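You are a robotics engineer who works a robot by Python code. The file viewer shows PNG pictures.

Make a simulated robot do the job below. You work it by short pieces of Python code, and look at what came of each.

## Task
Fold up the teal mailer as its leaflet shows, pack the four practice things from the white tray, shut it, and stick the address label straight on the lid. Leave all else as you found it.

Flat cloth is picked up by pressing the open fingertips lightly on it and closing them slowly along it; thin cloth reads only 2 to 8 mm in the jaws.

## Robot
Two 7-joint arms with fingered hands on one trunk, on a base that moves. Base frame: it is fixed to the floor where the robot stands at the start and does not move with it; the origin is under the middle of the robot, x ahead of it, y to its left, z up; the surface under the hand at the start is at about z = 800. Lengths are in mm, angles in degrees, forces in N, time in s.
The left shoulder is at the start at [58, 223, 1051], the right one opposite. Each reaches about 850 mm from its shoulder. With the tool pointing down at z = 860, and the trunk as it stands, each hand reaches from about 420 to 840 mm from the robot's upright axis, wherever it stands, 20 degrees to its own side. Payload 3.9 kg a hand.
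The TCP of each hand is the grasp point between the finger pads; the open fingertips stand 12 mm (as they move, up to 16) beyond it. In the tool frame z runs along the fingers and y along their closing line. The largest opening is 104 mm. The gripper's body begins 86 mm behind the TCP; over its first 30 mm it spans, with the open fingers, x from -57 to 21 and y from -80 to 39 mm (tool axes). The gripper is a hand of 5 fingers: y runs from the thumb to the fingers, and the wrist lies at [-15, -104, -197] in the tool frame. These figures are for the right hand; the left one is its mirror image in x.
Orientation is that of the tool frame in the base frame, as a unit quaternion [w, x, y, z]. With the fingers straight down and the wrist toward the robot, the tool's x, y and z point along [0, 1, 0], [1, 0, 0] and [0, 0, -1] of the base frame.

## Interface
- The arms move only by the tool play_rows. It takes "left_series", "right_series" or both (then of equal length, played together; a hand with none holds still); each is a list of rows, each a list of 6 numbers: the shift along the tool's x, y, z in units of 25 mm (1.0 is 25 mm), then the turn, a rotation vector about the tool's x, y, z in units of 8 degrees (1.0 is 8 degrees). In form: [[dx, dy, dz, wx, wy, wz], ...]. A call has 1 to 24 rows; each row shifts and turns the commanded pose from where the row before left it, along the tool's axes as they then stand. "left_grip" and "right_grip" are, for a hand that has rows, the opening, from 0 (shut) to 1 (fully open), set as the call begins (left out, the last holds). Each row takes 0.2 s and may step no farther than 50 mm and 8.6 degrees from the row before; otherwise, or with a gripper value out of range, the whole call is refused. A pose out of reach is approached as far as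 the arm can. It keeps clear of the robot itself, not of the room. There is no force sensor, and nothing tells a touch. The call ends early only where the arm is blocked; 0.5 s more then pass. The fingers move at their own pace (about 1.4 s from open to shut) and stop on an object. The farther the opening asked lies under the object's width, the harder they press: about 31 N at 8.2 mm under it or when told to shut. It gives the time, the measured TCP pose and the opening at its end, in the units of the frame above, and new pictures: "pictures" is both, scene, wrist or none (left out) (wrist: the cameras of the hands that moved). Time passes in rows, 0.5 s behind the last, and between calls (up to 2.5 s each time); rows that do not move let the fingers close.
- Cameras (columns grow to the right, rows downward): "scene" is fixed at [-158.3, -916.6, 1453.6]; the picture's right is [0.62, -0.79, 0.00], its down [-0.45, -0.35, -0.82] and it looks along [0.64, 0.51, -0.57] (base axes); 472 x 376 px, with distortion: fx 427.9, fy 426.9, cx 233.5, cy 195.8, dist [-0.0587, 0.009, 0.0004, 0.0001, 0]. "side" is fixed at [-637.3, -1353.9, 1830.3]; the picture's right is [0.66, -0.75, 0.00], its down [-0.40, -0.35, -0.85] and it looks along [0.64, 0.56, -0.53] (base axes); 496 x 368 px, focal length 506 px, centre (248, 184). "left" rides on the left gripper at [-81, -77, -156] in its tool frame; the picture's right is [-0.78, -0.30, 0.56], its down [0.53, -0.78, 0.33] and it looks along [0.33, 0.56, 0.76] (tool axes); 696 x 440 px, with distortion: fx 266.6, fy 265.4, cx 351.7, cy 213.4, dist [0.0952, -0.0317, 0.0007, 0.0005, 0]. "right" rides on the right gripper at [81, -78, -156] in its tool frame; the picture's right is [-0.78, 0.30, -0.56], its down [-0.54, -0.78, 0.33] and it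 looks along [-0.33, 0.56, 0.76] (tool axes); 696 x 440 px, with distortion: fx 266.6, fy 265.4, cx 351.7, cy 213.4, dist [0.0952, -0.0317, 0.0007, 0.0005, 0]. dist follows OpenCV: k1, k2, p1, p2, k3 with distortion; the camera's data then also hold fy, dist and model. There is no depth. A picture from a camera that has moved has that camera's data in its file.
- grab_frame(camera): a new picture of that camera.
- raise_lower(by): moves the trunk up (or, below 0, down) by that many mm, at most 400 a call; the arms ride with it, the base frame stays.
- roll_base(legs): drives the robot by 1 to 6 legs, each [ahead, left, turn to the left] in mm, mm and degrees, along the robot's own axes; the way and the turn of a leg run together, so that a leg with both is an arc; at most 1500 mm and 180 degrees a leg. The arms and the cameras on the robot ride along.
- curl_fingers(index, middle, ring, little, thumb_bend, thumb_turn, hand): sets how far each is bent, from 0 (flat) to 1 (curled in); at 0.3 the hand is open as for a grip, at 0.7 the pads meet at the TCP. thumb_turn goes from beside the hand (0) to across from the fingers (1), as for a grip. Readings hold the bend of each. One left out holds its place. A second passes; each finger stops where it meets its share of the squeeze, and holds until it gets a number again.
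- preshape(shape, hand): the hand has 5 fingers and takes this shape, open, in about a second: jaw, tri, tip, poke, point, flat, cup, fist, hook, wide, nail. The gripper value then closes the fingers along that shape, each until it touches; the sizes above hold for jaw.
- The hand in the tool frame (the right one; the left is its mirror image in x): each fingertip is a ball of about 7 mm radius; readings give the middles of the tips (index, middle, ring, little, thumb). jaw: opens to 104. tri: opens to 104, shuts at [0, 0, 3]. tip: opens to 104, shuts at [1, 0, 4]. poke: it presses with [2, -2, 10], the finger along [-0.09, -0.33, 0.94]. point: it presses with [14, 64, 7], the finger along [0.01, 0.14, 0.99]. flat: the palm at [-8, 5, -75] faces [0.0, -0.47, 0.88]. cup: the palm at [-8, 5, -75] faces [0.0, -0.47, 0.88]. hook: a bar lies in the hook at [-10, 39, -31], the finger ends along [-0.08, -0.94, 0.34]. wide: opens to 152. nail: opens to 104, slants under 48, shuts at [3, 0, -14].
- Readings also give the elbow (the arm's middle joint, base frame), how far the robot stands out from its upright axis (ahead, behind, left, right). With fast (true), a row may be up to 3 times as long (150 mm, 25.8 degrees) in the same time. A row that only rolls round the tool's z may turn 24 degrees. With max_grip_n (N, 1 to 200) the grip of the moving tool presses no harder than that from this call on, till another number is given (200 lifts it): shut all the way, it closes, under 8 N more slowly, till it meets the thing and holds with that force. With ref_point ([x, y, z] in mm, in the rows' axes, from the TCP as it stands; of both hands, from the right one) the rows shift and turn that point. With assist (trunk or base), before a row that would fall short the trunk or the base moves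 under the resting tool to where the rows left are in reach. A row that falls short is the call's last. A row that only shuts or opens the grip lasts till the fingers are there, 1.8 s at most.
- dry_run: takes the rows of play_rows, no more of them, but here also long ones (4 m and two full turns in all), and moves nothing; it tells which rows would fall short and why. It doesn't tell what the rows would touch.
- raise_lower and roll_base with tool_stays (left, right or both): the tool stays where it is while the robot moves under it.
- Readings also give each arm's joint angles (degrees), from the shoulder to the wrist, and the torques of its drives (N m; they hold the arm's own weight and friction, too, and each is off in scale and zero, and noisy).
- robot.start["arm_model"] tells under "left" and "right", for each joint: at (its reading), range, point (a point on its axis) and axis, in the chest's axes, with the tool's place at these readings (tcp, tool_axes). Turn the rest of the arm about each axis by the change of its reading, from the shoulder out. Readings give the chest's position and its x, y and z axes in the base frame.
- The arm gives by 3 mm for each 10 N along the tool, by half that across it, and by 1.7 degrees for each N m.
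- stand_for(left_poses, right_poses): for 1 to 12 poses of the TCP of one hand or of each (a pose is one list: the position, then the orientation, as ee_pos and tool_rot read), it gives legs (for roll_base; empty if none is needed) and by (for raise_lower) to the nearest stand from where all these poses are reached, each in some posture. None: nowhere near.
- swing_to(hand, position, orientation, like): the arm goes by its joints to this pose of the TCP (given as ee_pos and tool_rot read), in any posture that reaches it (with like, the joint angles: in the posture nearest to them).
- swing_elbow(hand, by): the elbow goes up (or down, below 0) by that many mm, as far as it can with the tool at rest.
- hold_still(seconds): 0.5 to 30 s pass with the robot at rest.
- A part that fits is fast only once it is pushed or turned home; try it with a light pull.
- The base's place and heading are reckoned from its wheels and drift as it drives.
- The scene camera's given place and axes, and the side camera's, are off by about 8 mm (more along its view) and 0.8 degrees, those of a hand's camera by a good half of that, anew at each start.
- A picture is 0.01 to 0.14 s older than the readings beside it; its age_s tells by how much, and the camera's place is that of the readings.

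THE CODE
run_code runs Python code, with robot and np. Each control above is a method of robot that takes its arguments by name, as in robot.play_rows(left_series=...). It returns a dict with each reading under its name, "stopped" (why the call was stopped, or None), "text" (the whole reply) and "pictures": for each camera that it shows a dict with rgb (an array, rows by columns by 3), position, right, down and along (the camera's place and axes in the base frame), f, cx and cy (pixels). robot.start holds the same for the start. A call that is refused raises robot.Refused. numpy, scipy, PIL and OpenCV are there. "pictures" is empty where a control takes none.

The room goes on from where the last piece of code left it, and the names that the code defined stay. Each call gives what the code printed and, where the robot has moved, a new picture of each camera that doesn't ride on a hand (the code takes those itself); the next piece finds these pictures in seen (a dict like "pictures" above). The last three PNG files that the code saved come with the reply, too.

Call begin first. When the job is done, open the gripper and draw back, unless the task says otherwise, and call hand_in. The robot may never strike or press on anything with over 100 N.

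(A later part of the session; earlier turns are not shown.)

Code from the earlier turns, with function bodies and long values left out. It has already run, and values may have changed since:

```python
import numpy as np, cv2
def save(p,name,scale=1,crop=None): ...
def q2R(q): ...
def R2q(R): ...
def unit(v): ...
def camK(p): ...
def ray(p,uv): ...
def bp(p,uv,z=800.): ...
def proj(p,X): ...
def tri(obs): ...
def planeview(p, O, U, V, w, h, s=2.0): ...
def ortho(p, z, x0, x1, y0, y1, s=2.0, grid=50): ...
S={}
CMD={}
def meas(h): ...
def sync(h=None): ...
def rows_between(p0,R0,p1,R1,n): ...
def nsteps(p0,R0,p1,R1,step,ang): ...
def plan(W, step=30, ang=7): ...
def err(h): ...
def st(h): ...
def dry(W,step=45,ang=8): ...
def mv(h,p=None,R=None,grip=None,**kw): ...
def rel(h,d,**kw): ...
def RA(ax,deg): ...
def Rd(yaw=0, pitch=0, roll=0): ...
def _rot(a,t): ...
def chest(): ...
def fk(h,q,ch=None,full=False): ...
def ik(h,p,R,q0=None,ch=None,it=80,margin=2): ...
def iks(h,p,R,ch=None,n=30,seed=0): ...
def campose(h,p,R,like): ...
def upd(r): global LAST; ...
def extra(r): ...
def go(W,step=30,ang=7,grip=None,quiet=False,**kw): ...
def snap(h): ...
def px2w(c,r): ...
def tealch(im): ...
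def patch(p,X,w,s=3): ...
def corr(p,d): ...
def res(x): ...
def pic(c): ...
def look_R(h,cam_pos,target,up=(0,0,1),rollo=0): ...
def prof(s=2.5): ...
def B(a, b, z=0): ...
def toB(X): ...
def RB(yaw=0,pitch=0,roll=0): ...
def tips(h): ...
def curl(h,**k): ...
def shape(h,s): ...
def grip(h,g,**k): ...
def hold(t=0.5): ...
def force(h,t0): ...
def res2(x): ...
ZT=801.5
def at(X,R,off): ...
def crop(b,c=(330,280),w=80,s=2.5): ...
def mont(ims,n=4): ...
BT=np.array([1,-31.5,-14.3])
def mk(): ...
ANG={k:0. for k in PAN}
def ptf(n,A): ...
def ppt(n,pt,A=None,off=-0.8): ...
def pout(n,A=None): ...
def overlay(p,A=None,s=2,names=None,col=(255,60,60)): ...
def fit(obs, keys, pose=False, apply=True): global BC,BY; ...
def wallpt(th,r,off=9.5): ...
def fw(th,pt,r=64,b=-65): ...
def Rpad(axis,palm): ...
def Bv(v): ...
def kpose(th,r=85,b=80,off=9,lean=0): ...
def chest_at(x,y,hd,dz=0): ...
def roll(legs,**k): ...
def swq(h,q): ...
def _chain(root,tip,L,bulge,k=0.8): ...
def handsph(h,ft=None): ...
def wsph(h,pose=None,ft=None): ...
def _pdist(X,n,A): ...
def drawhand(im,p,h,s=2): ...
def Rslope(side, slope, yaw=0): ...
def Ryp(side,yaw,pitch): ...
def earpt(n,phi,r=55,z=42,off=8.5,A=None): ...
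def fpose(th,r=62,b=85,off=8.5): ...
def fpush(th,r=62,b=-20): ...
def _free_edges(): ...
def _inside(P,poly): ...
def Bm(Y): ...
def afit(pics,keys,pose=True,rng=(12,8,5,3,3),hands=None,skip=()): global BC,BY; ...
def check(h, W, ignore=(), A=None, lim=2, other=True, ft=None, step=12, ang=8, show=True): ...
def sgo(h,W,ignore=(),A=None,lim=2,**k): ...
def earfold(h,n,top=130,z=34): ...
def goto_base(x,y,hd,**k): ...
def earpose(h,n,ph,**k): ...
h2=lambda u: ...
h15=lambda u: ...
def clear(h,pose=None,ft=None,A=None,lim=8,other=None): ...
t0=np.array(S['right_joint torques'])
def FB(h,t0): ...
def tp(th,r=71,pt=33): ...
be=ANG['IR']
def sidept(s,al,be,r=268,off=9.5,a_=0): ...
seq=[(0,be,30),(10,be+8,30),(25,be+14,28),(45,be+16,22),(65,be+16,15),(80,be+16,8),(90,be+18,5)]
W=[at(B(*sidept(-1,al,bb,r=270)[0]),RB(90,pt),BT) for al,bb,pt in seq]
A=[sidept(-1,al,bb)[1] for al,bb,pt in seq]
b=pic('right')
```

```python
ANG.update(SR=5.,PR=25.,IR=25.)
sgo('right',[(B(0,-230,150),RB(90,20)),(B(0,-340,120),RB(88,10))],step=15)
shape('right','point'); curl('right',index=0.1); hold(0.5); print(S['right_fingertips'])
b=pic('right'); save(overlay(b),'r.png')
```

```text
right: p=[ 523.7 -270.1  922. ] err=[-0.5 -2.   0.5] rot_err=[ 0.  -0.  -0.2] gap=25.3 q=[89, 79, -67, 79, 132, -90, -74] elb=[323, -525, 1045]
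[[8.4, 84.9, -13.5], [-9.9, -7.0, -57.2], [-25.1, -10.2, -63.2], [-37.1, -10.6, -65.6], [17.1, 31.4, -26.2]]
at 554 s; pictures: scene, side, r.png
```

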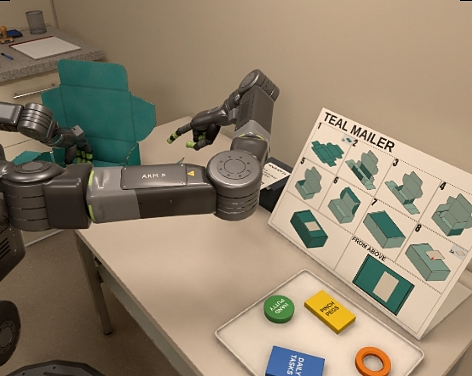

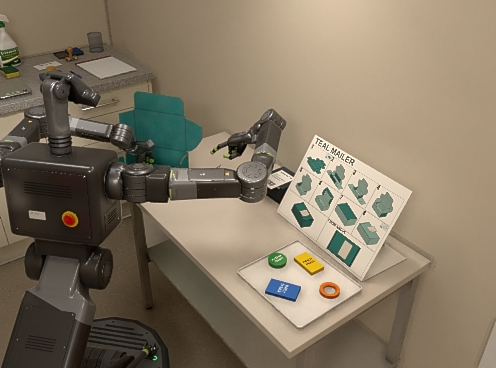

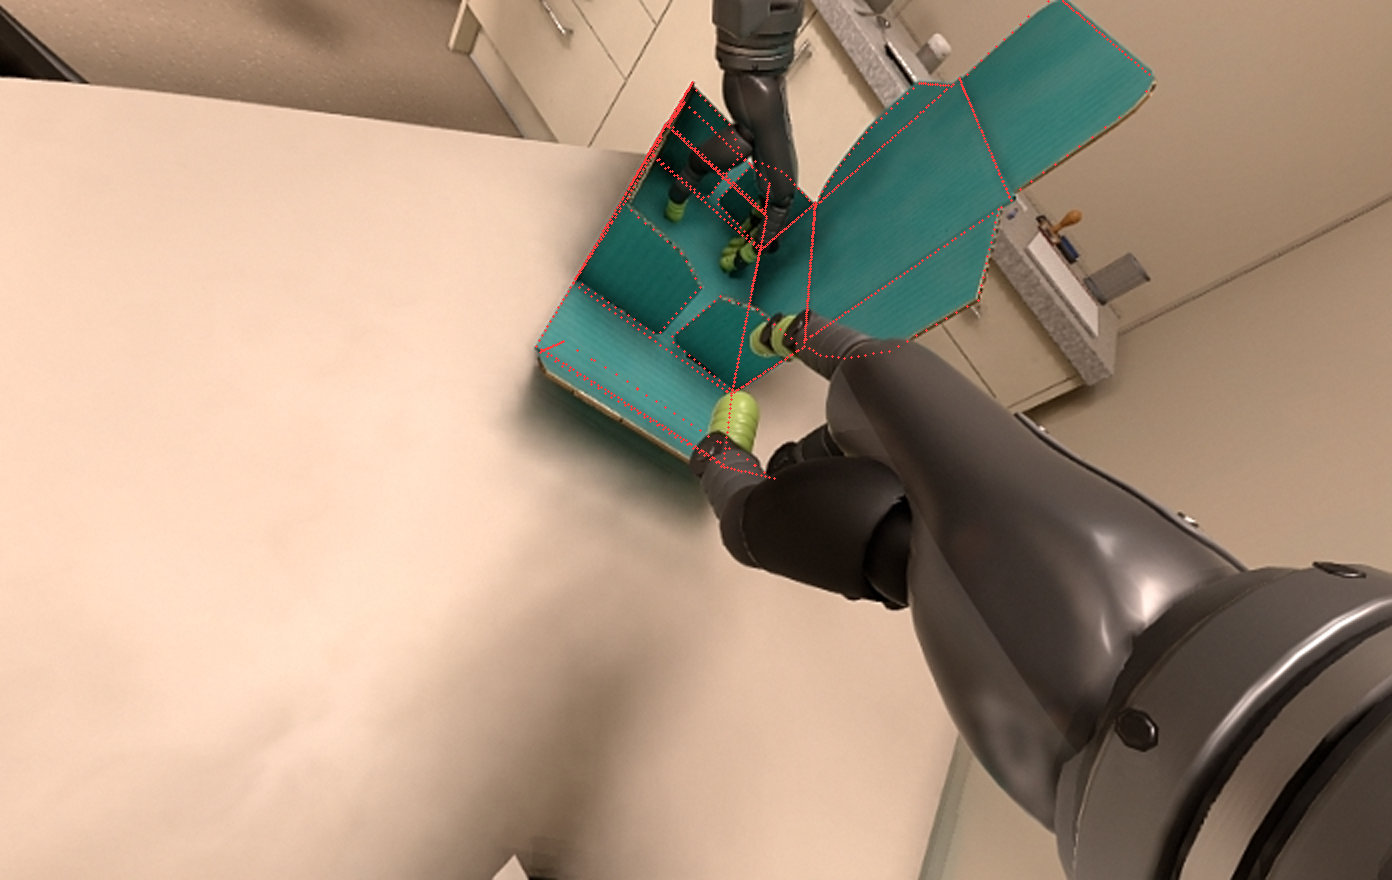

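```python
ANG.update(SR=2.,PR=22.,IR=22.)
fit([(b,'IR',(-70.6,-282),(542,367)),(b,'SR',(-76.5,-199.4),(535,349))],['SR','IR'])
al0=ANG['SR']; be=ANG['PR']+ANG['IR']; ANG.update(PR=be/2,IR=be/2)
IT=np.array(S['right_fingertips'][0])
W=[at(B(0,-300,60),RB(85,13),IT),at(B(0,-290,30),RB(85,13),IT),at(B(*sidept(-1,al0,be,r=252,off=11)[0]),RB(85,13),IT)]
print([clear('right',w) for w in W]); print(toB(W[-1][0]+W[-1][1]@IT))
seq=[(al0,be,252,13),(12,be+5,250,13),(28,be+6,243,13),(45,be+5,236,12),(65,be+4,232,8),(80,be+4,230,4),(92,be+4,230,0)]
W2=[at(B(*sidept(-1,al,bb,r=r_,off=8.5)[0]),RB(87,pt),IT) for al,bb,r_,pt in seq]; A=[sidept(-1,al,bb)[1] for al,bb,r_,pt in seq]
for w,A_ in zip(W2,A): print(clear('right',w,A=A_,other=wsph('left')),ik('right',*w)[1]<1)
```

```text
{'SR': np.float64(2.8), 'IR': np.float64(19.9)} [393.2  45.6] 22.66 res [ 1.3  0.9 -0.7 -0.3]
[' dispenser:thumb1:10 leaflet:wrist:12', ' dispenser:palm:6', 'IR:index2:1 IR:index3:1 IR:index1:4 dispenser:flange:9']
[  -0.  -245.8   30.4]
IR:index2:-2 IR:index3:-2 IR:index1:2 dispenser:flange:12 True
IR:index3:0 IR:index2:2 True
IR:index3:0 IR:index2:6 True
IR:index3:0 True
IR:index3:0 True
IR:index3:0 True
IR:index3:0 True
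at 554 s; pictures: none, as the robot has not moved
```

```python
W=[(CMD['right'][0]+Bv([-30,0,10]),RB(72,12)),at(B(-10,-295,70),RB(68,13),IT),at(B(-10,-285,31),RB(68,13),IT),at(B(*sidept(-1,al0,be,r=253,off=12,a_=-3)[0]),RB(68,13),IT)]
print([clear('right',w) for w in W])
sgo('right',W,ignore=('IR:index',),step=10); t0=np.array(S['right_joint torques'])
W2=[at(B(*sidept(-1,al,bb,r=r_,off=8.5)[0]),RB(yw,pt),IT) for (al,bb,r_,pt),yw in zip(seq,(68,70,74,80,85,87,87))]
sgo('right',W2[:4],A=A[:4],ignore=('IR:index',),step=5,ang=3); ANG.update(A[3]); i1=overlay(pic('right'),s=1.3)
sgo('right',W2[4:],A=A[4:],ignore=('IR:index',),step=5,ang=3); ANG.update(A[-1]); ANG['SR']=90; print(FB('right',t0))
b=pic('right'); save(np.hstack([i1,overlay(b,s=1.3)]),'a.png'); a=pic('left'); save(overlay(a,s=1.3),'l.png')
```

```text
['', '', '', 'IR:index2:1 IR:index3:1 IR:index1:3']
right: p=[ 495.6 -262.3  802. ] err=[0.6 0.9 2.4] rot_err=[-0.3 -0.4 -0.1] gap=41.4 q=[74, 91, -78, 98, 138, -52, -76] elb=[266, -570, 1049]
right: p=[ 491.8 -203.8  864.1] err=[ 1.2 -1.4  1.4] rot_err=[-0.2 -0.3 -0.4] gap=47.2 q=[80, 82, -70, 96, 131, -66, -66] elb=[307, -537, 1034]
right: p=[ 469.2 -124.9  897.9] err=[0.3 0.6 2.5] rot_err=[ 0.1 -0.3 -0.3] gap=48.2 q=[95, 67, -75, 99, 116, -75, -48] elb=[360, -477, 1042]
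[-2.1 -3.5 -1.2]
at 568 s; pictures: scene, side, a.png, l.png
```

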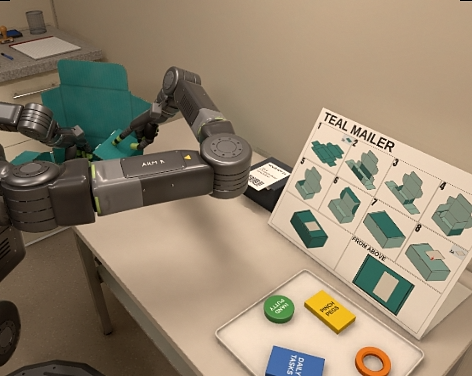

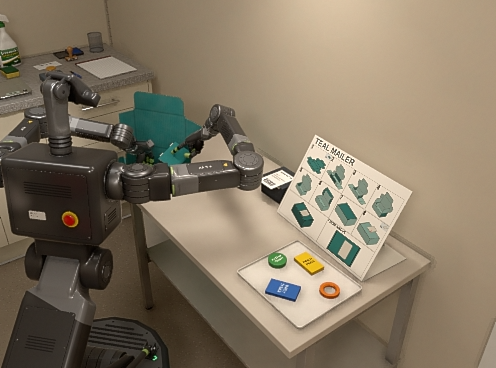

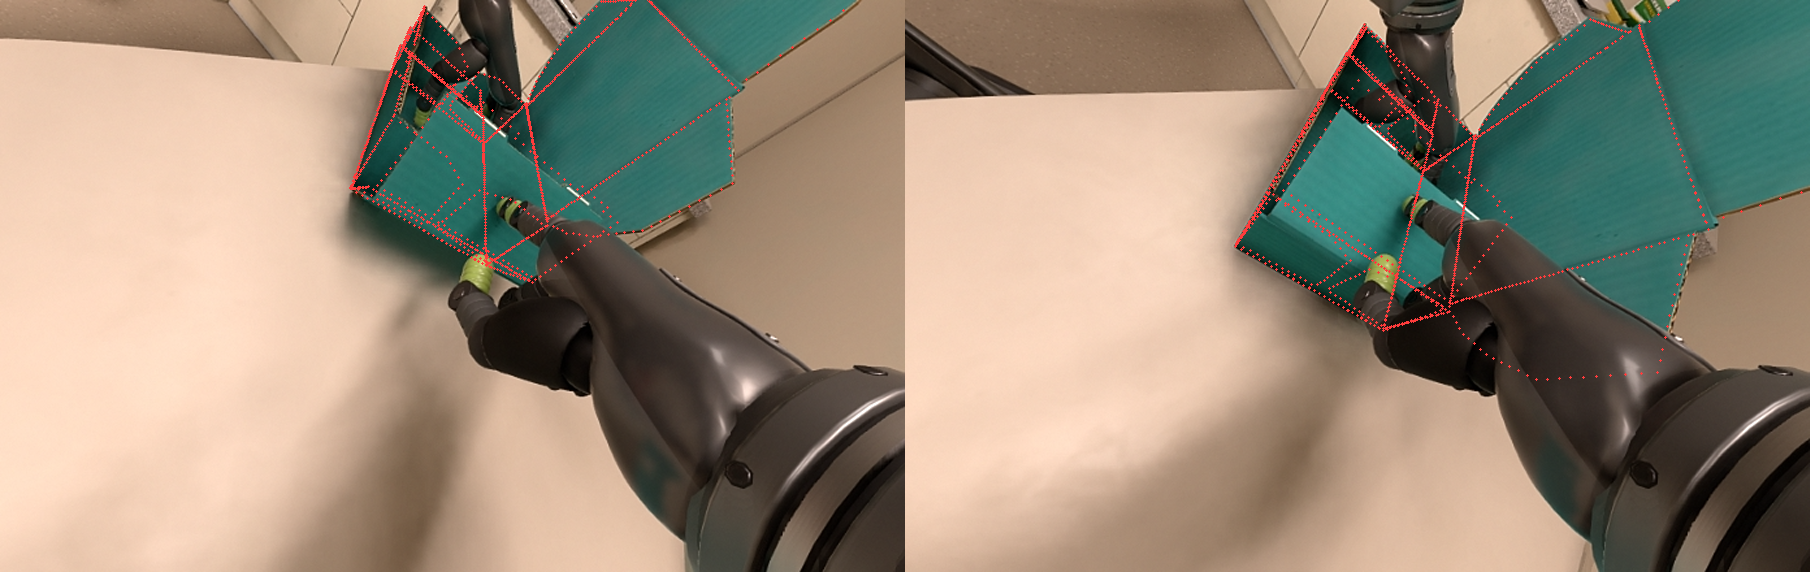

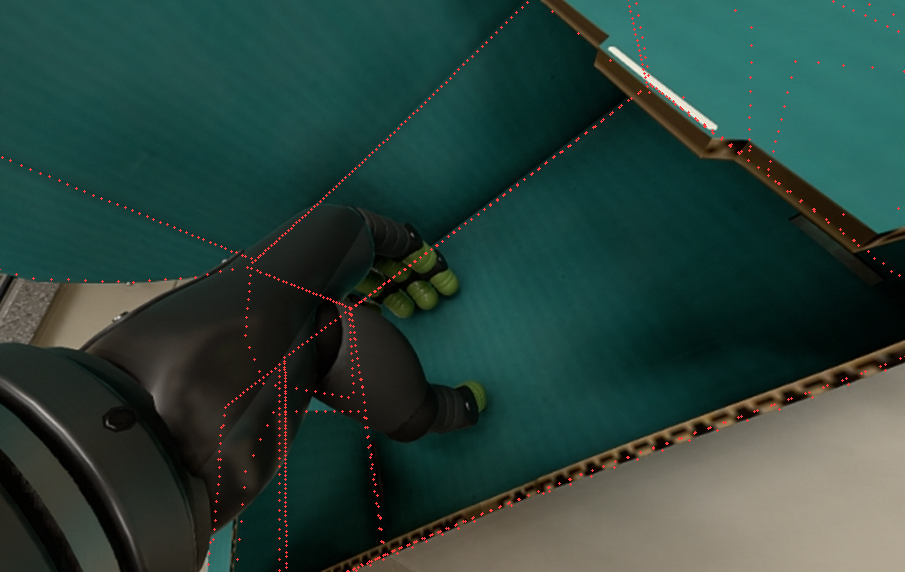

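```python
go({'right':[at(B(*sidept(-1,al,be,r=232,off=8.5)[0]),RB(85,4),IT) for al in (80,65,50,40)]},step=7)
sgo('right',[(CMD['right'][0]+Bv([-15,-10,40]),RB(85,8))],lim=-50)
shape('right','jaw'); grip('right',1.0,max_grip_n=12)
ANG.update(SR=55.,PR=22.,IR=22.); b=pic('right'); save(overlay(b,s=1.5),'r.png')
JG=[0,0.5,0.6,1.0]
JT=np.array([[[6,6.8,4],[-10.5,6.8,4],[-27,7.5,0],[-42,9,-12],[0,-7.7,3]],[[5.9,32.3,4.1],[-10.4,33.1,4.6],[-28.1,33.7,0.2],[-41.7,35.1,-11.8],[-0.1,-34.5,3.3]],[[6.3,38,4.2],[-11,38.4,4.2],[-27.6,38.9,0.5],[-43,41,-11.8],[-0.5,-39.9,3.3]],[[6,58,3.2],[-11,59,4.4],[-28.4,59.5,0.2],[-43,57,-18.7],[0,-59.3,2]]])
def jawft(h,g):
    f=np.array([[np.interp(g,JG,JT[:,i,k]) for k in range(3)] for i in range(5)]); return f*[-1,1,1] if h=='left' else f
def rollpose(h,al,be,d=58,zt=None,g=None,pitch=None,a0=-10,press=0):
    s=1 if h=='left' else -1
    Pf,A=sidept(s,al,be,r=206+d,off=8.3-press); Pf=Pf.copy()
    if g is None:
        Pt=np.array([0,s*(129-press),zt]); v=Pf-Pt; D=np.hypot(v[1],v[2]); pitch=np.degrees(np.arctan2(v[2],abs(v[1])))
        g=float(np.clip(np.interp(D,JT[:,1,1]-JT[:,4,1],JG),0,1))
    ft=jawft(h,g); R=Ryp(h,90,pitch); Pf[0]=a0+10.7
    return at(B(*Pf),R,ft[1]),g,A,ft,pitch
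RS=[dict(al=50,be=44,g=1,pitch=15),dict(al=70,be=52,g=1,pitch=18),dict(al=90,be=62,g=1,pitch=22),dict(al=90,be=76,g=0.85,pitch=25),dict(al=90,be=90,zt=60),dict(al=90,be=105,zt=55),dict(al=90,be=120,zt=49),dict(al=90,be=135,zt=42),dict(al=90,be=150,zt=35),dict(al=90,be=165,zt=29),dict(al=90,be=180,zt=24)]
for k in RS:
    w,g,A_,ft,pt=rollpose('right',**k); print(k['al'],k['be'],round(g,2),round(pt),clear('right',w,ft,A_,lim=5,other=wsph('left')),ik('right',*w)[0].round())
```

```text
right: p=[ 503.9 -213.4  864.1] err=[ 1.8 -0.9  1.1] rot_err=[-0.1 -0.3 -0.1] gap=50.3 q=[87, 77, -73, 92, 124, -76, -65] elb=[326, -522, 1032]
right: p=[ 492.9 -226.1  904.3] err=[0.8 1.4 1.3] rot_err=[-0.3 -0.  -0.1] gap=50.3 q=[88, 81, -70, 93, 129, -79, -65] elb=[314, -533, 1040]
50 44 1 15 IR:middle2:-2 IR:middle3:-2 IR:ring3:1 [ 87.  76. -69.  93. 135. -77. -68.]
70 52 1 18 IR:middle3:0 IR:index3:2 IR:ring3:3 [ 87.  73. -69.  98. 135. -70. -62.]
90 62 1 22 IR:middle3:0 IR:index3:1 IR:ring3:4 [ 84.  69. -71. 101. 135. -60. -62.]
90 76 0.85 25 IR:middle3:-0 IR:index3:1 IR:ring3:4 [ 82.  68. -72. 102. 137. -57. -65.]
90 90 0.61 24 eFR:thumb3:3 SR:thumb3:1 IR:index3:-0 IR:middle3:0 IR:ring3:4 [ 82.  66. -72. 102. 134. -55. -63.]
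90 105 0.58 16 eFR:thumb3:3 SR:thumb3:0 IR:index3:-0 IR:middle3:-0 IR:ring3:4 [ 85.  64. -74. 103. 125. -57. -54.]
90 120 0.53 9 eFR:thumb3:3 SR:thumb3:0 IR:index3:-0 IR:middle3:-0 IR:ring3:4 [ 87.  61. -75. 104. 117. -61. -48.]
90 135 0.45 4 eFR:thumb3:2 SR:thumb3:0 IR:index3:-0 IR:middle3:-0 IR:ring3:3 [ 88.  60. -76. 104. 112. -63. -44.]
90 150 0.35 0 eFR:thumb3:2 SR:thumb3:0 IR:index3:-0 IR:middle3:-0 IR:ring3:3 [ 88.  58. -77. 104. 108. -66. -41.]
90 165 0.23 -4 eFR:thumb3:2 SR:thumb3:0 IR:index3:-0 IR:middle3:-0 IR:ring3:2 [ 89.  57. -78. 104. 105. -68. -39.]
90 180 0.09 -7 eFR:thumb3:2 eFR:index3:4 SR:thumb3:0 IR:index3:-0 IR:middle3:0 IR:ring3:1 [ 89.  57. -78. 104. 103. -70. -38.]
at 574 s; pictures: scene, side, r.png
```

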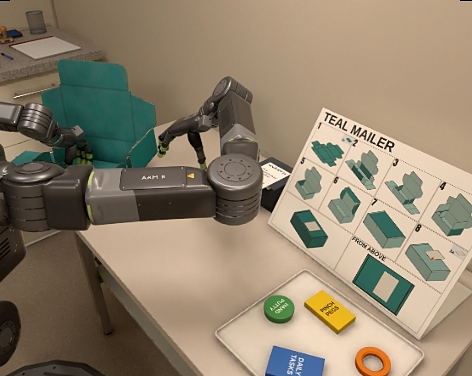

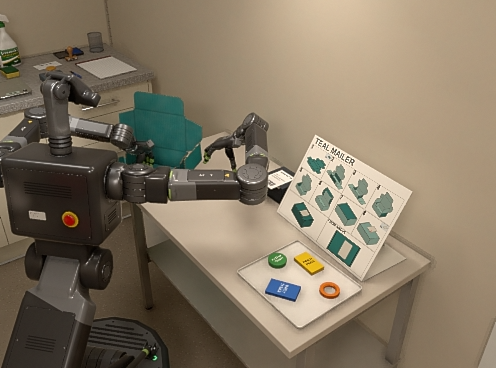

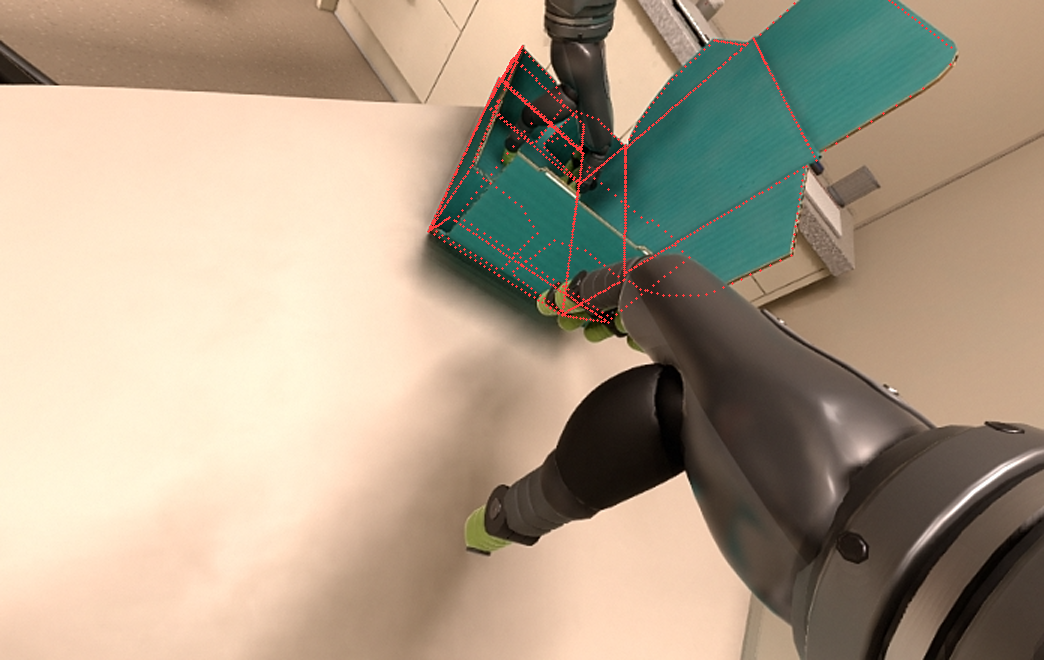

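```python
def rstep(h,k,step=4,**kw):
    w,g,A_,ft,pt=rollpose(h,**k)
    ok=mv(h,*w,grip=g,step=step,ang=3,quiet=True,**kw); ANG.update(A_)
    print(k['al'],k['be'],round(g,2),'gap',S[h+'_finger_gap'],FB(h,t0),toB(tips(h))[[1,4],1:].round().tolist()); 
    if not ok: raise RuntimeError('stopped')
w,g,A_,ft,pt=rollpose('right',al=46,be=44,d=45,g=1,pitch=15)
sgo('right',[w],step=8,ignore=('IR:',)); t0=np.array(S['right_joint torques'])
ims=[]
for k in [dict(al=56,be=46,d=45,g=1,pitch=16),dict(al=72,be=52,d=45,g=1,pitch=18),dict(al=90,be=58,d=46,g=1,pitch=22),dict(al=90,be=72,d=50,g=0.85,pitch=25),dict(al=90,be=82,d=53,g=0.7,pitch=25),dict(al=90,be=92,d=55,zt=60),dict(al=90,be=108,d=56,zt=54),dict(al=90,be=125,d=56,zt=48)]:
    rstep('right',k)
    if k['be'] in (58,92): ims.append(overlay(pic('right'),s=1.3))
save(np.hstack(ims),'a.png'); save(overlay(pic('right')),'r.png'); save(overlay(pic('left')),'l.png')
```

```text
right: p=[ 479.  -184.2  899. ] err=[ 1.3 -0.8  0.7] rot_err=[-0.  -0.  -0.4] gap=99.3 q=[89, 77, -74, 93, 136, -75, -71] elb=[326, -518, 1035]
56 46 1 gap 99.3 [-0.4 -0.1 -0.4] [[-163.0, 118.0], [-278.0, 88.0]]
72 52 1 gap 97.5 [-0.5 -1.2  0.1] [[-126.0, 126.0], [-239.0, 92.0]]
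90 58 1 gap 98.2 [-0.1 -0.2 -0.6] [[-81.0, 118.0], [-193.0, 76.0]]
90 72 0.85 gap 90.0 [0.6 0.  0.1] [[-71.0, 109.0], [-166.0, 66.0]]
90 82 0.7 gap 73.7 [ 0.4 -0.4  0.7] [[-66.0, 100.0], [-146.0, 65.0]]
90 92 0.58 gap 58.1 [ 0.  -1.2  0.8] [[-63.0, 89.0], [-131.0, 61.0]]
90 108 0.55 gap 57.3 [-0.6 -0.9  1.7] [[-58.0, 75.0], [-129.0, 57.0]]
90 125 0.49 gap 47.4 [-1.4 -3.4  2.3] [[-65.0, 59.0], [-127.0, 52.0]]
at 590 s; pictures: scene, side, a.png, r.png, l.png
```

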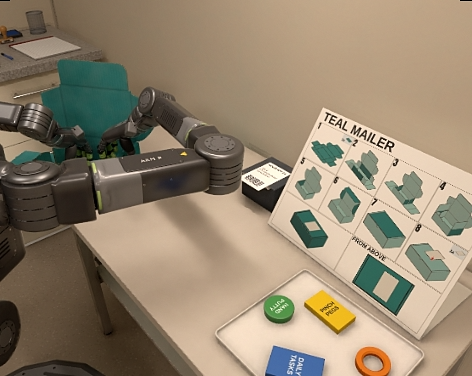

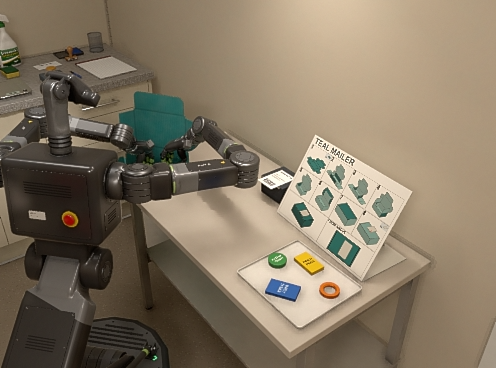

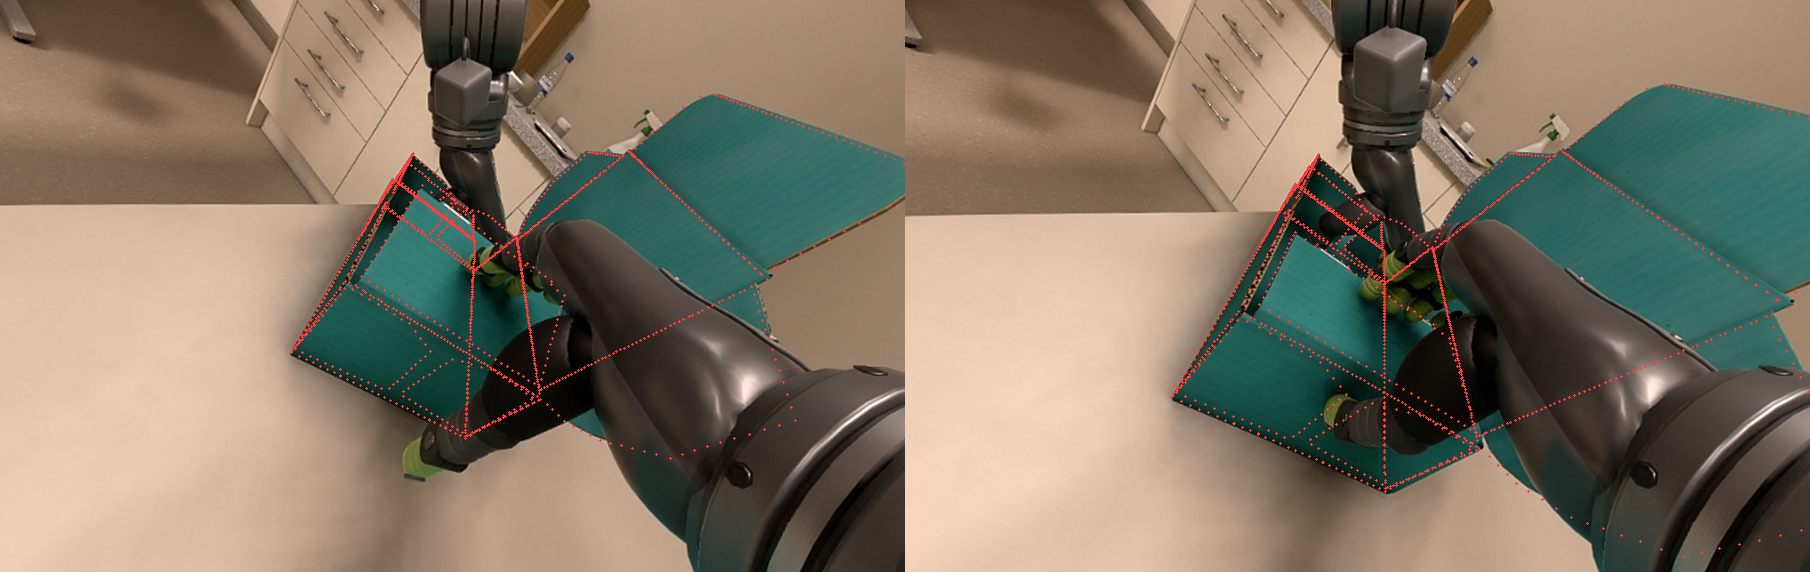

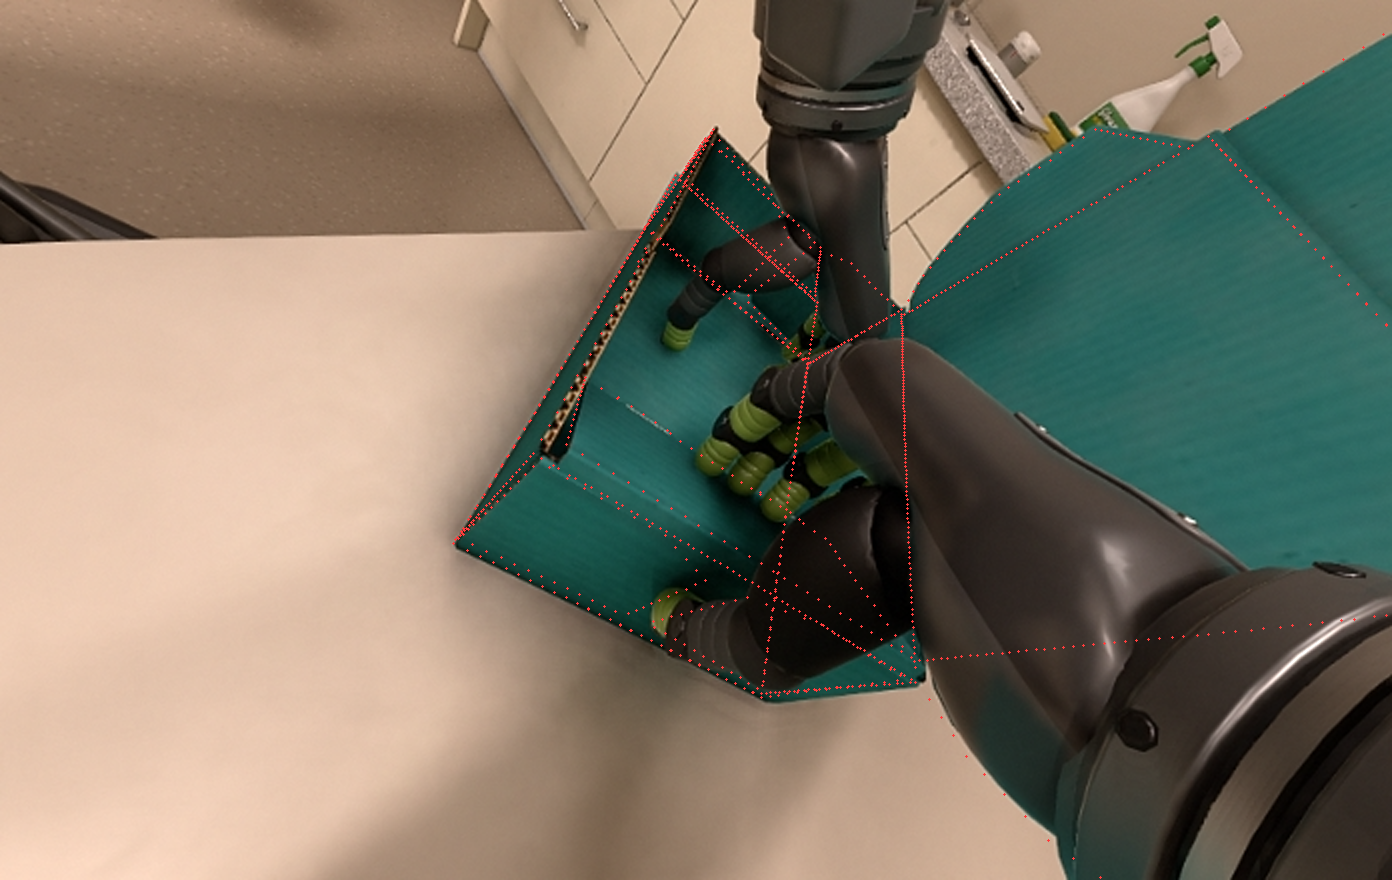

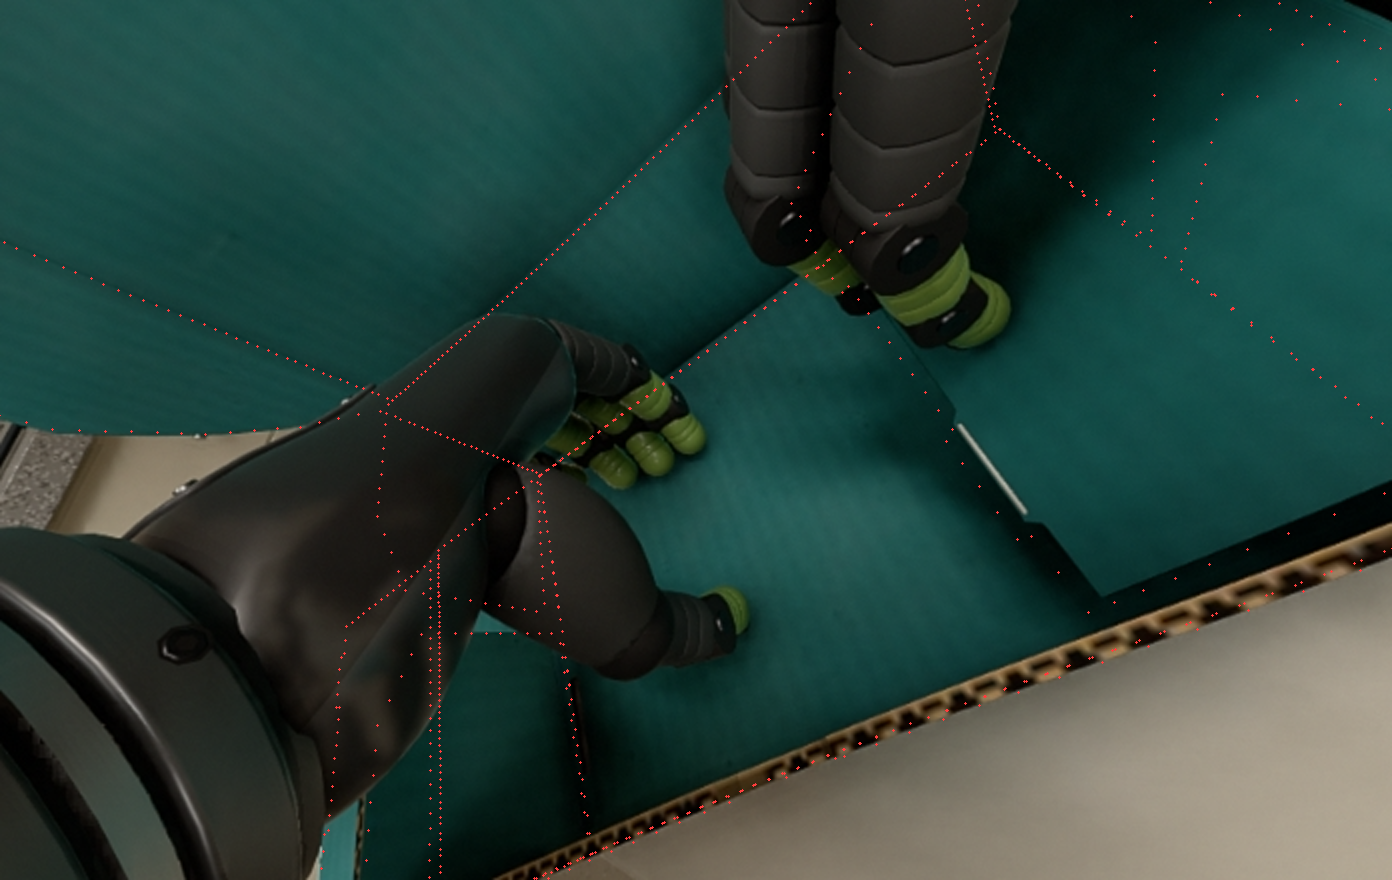

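```python
ims=[]
for k in [dict(al=90,be=137,d=56,zt=42),dict(al=90,be=149,d=56,zt=36),dict(al=90,be=160,d=56,zt=31),dict(al=90,be=170,d=56,zt=27)]:
    rstep('right',k); a=pic('left'); ims.append(cv2.resize(a['rgb'][0:300,396:696],None,fx=2,fy=2,interpolation=cv2.INTER_CUBIC))
def bright(im,g=0.6): return (255*(np.asarray(im)/255.)**g).astype(np.uint8)
save(bright(mont(ims,2)),'a.png'); save(bright(pic('right')['rgb']),'r.png',3,(150,60,550,400))
```

```text
90 137 0.43 gap 43.1 [-1.5 -3.   2.6] [[-71.0, 48.0], [-128.0, 45.0]]
90 149 0.35 gap 35.0 [-1.7 -4.8  4.3] [[-81.0, 40.0], [-127.0, 39.0]]
90 160 0.27 gap 30.4 [-1.9 -5.3  3.6] [[-91.0, 32.0], [-127.0, 35.0]]
90 170 0.18 gap 22.9 [-2.7 -4.   5.7] [[-98.0, 30.0], [-126.0, 32.0]]
at 595 s; pictures: scene, side, a.png, r.png
```

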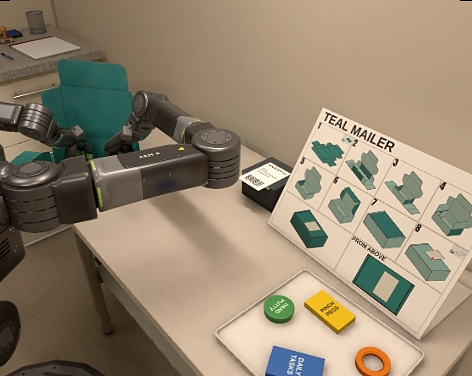

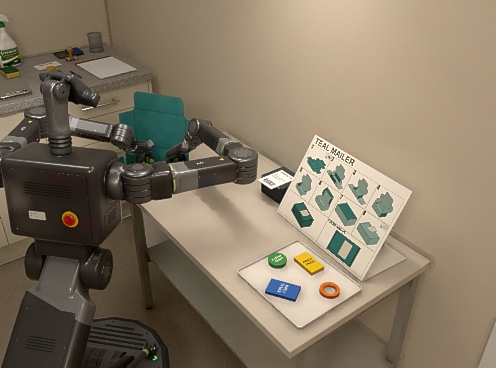

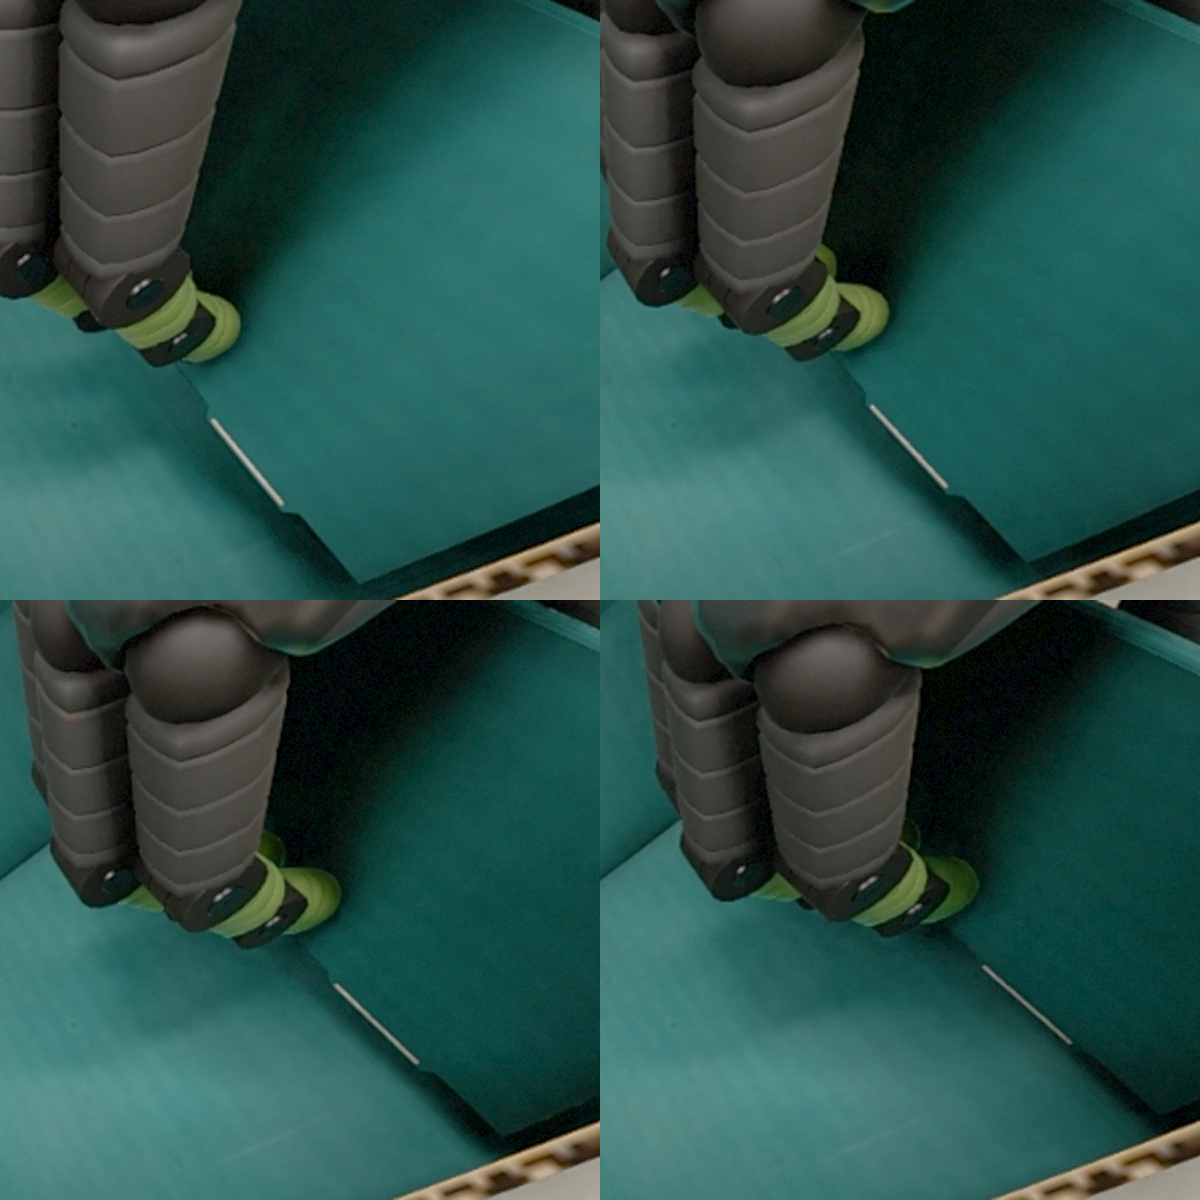

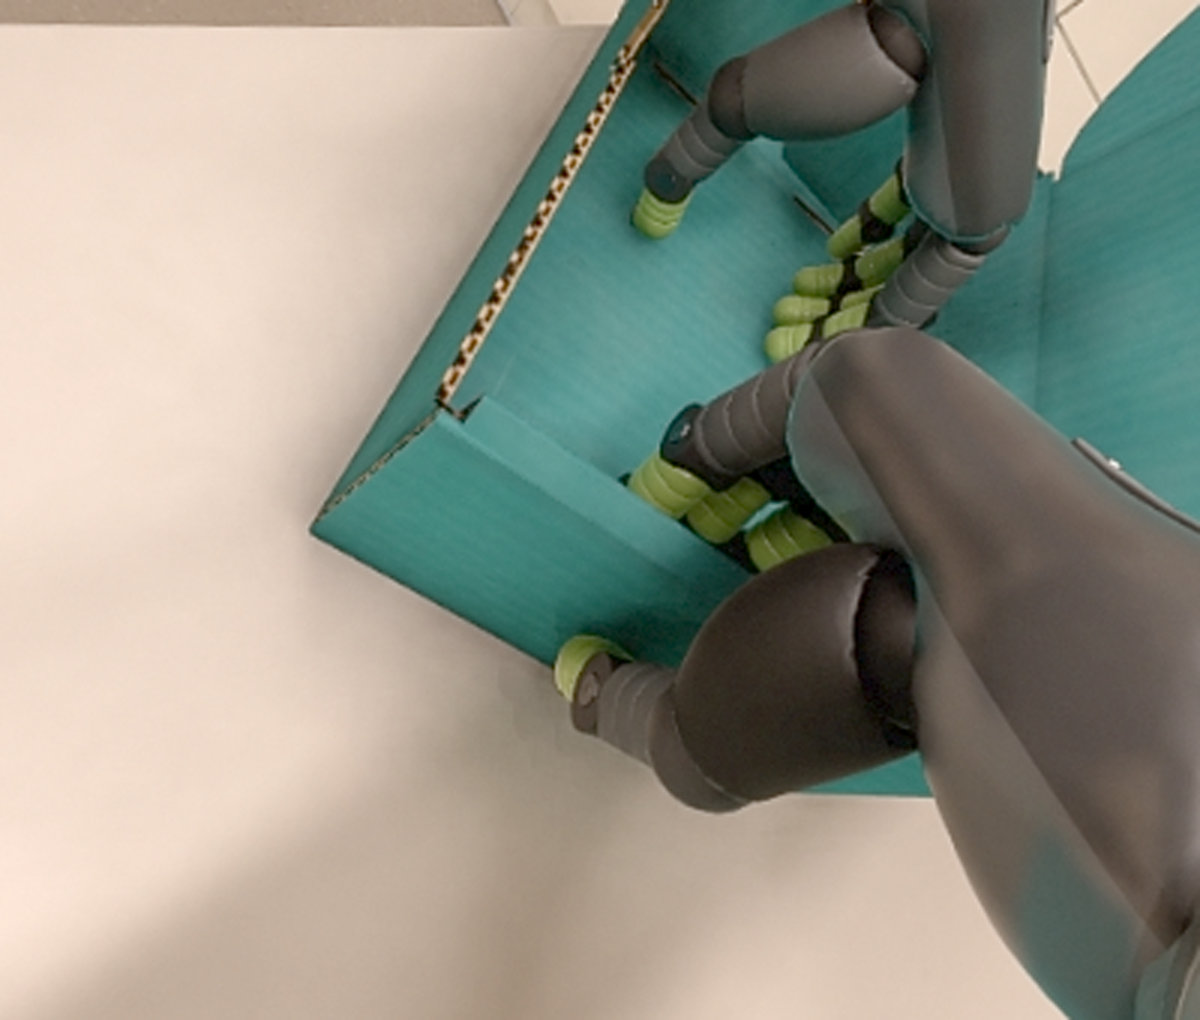

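```python
ims=[]
def lcrop(): 
    a=pic('left'); return cv2.resize(a['rgb'][120:280,536:696],None,fx=4,fy=4,interpolation=cv2.INTER_CUBIC)
rstep('right',dict(al=90,be=178,d=55,zt=27)); ims.append(lcrop())
grip('right',0.0,max_grip_n=12); hold(0.5); print(S['right_finger_gap'],toB(tips('right')),FB('right',t0)); ims.append(lcrop())
save(bright(np.hstack(ims),0.5),'a.png'); save(bright(pic('right')['rgb']),'r.png',3,(150,60,550,400))
```

```text
90 178 0.11 gap 14.8 [-1.1 -1.1  3.1] [[-104.0, 26.0], [-129.0, 29.0]]
14.4 [[ -14.6 -104.7   25.4]
 [   2.4 -105.3   25.8]
 [  18.8 -104.3   28.2]
 [  34.2 -105.8   41.9]
 [  -9.3 -128.7   29. ]] [-2.6 -1.8  2.4]
at 597 s; pictures: scene, side, a.png, r.png
```

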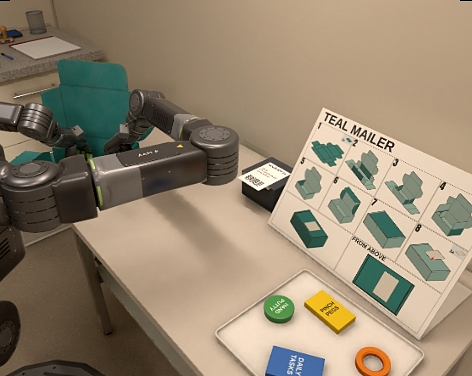

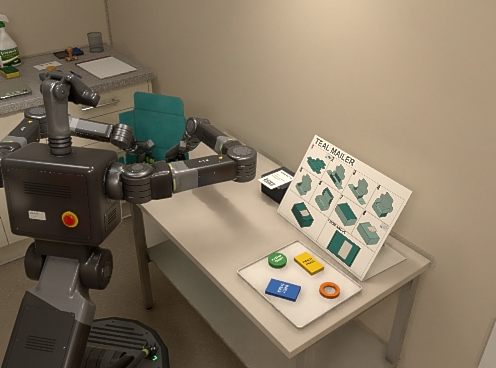

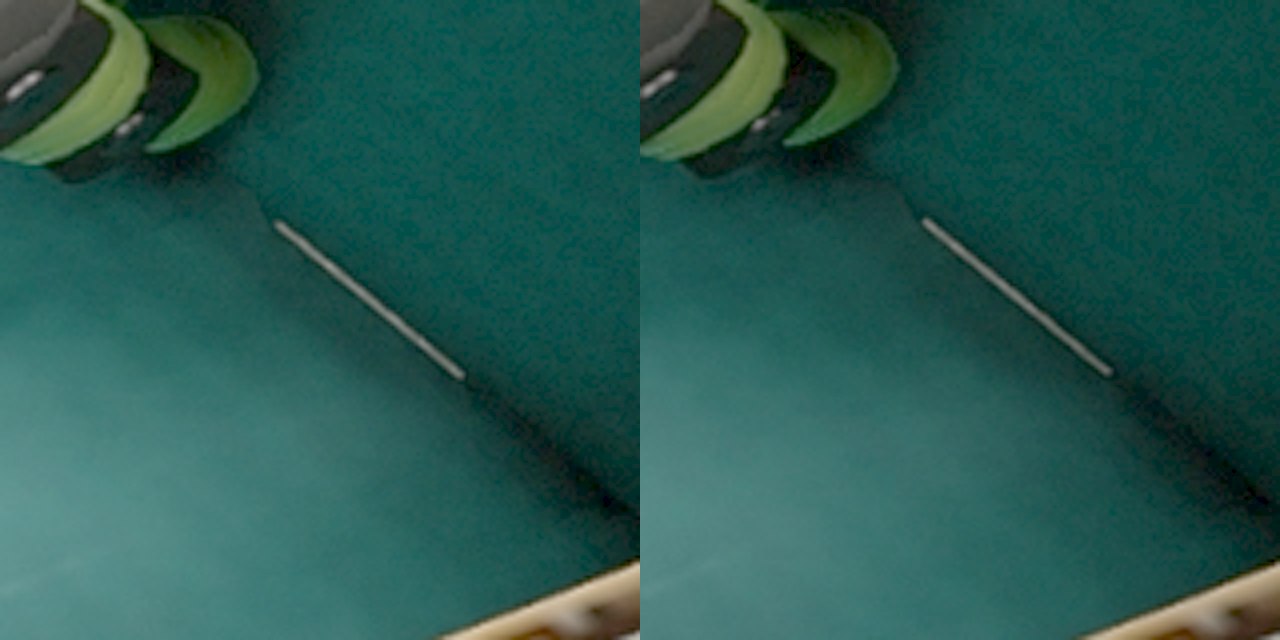

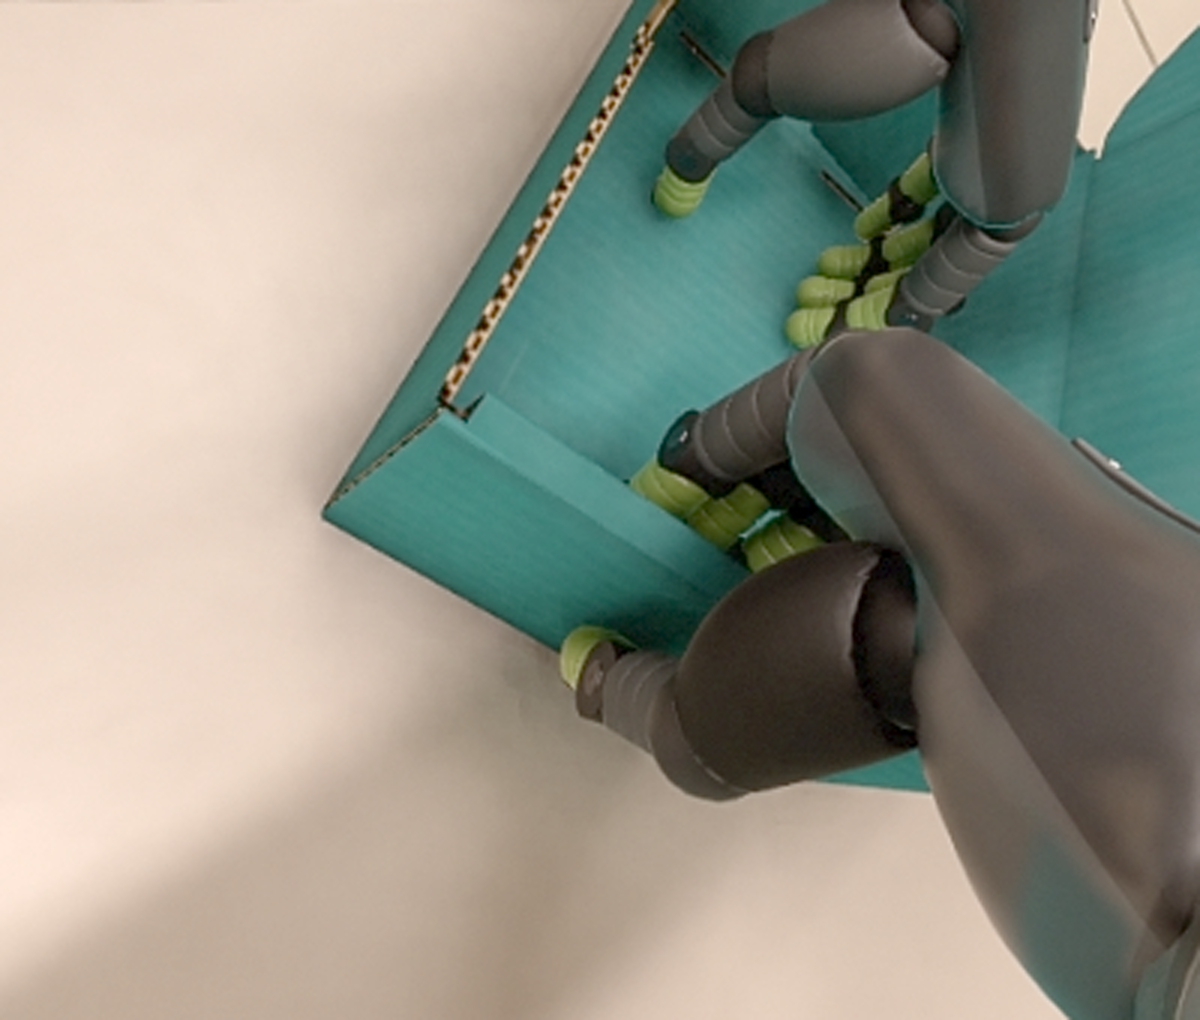

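```python
a=pic('left')
uv=np.array([[536+285/4-0.4,120+222/4-0.4],[536+470/4-0.4,120+372/4-0.4]])
for z in (3,1,-1): print(z,toB(bp(a,uv,ZT+z)).tolist())
def lcrop(ov=False):
    a=pic('left'); im=bright(cv2.resize(a['rgb'][120:280,536:696],None,fx=4,fy=4,interpolation=cv2.INTER_CUBIC),0.5)
    for P in [B(-56,-112,0),B(-26,-112,0),B(-56,-117,0),B(-26,-117,0)]:
        u=(proj(a,P)-[536,120])*4+1.5; cv2.circle(im,(int(u[0]),int(u[1])),3,(255,0,0),-1)
    return im
ims=[lcrop()]
for n in (20,31):
    grip('right',0.0,max_grip_n=n); hold(0.5); print(n,S['right_finger_gap'],toB(tips('right'))[[0,1,4]].tolist(),FB('right',t0)); ims.append(lcrop())
save(np.hstack(ims),'a.png')
```

```text
3 [[-27.027072390577096, -108.9626068114916, 3.0], [-50.462654628455, -109.1406670883991, 3.0]]
1 [[-26.39256103215625, -109.68649112528875, 1.0], [-50.11103848538873, -109.86670080048602, 1.0]]
-1 [[-25.758049673735346, -110.41037543908587, -1.0], [-49.75942234232247, -110.59273451257293, -1.0]]
20 11.8 [[-15.233397197287214, -106.81943210872646, 25.405836939993037], [2.173553731894856, -105.39310802787634, 26.465864753512506], [-8.922023428211048, -126.30289370541445, 28.94155261823994]] [-2.6 -3.5  1.9]
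31 9.4 [[-13.396855271926327, -109.25788319896256, 25.261965807695788], [1.7070545502544405, -107.87561617521519, 25.407725742148955], [-8.83972119105016, -127.04007737478479, 29.510035870944535]] [-2.1 -4.3  1.3]
at 599 s; pictures: scene, side, a.png
```

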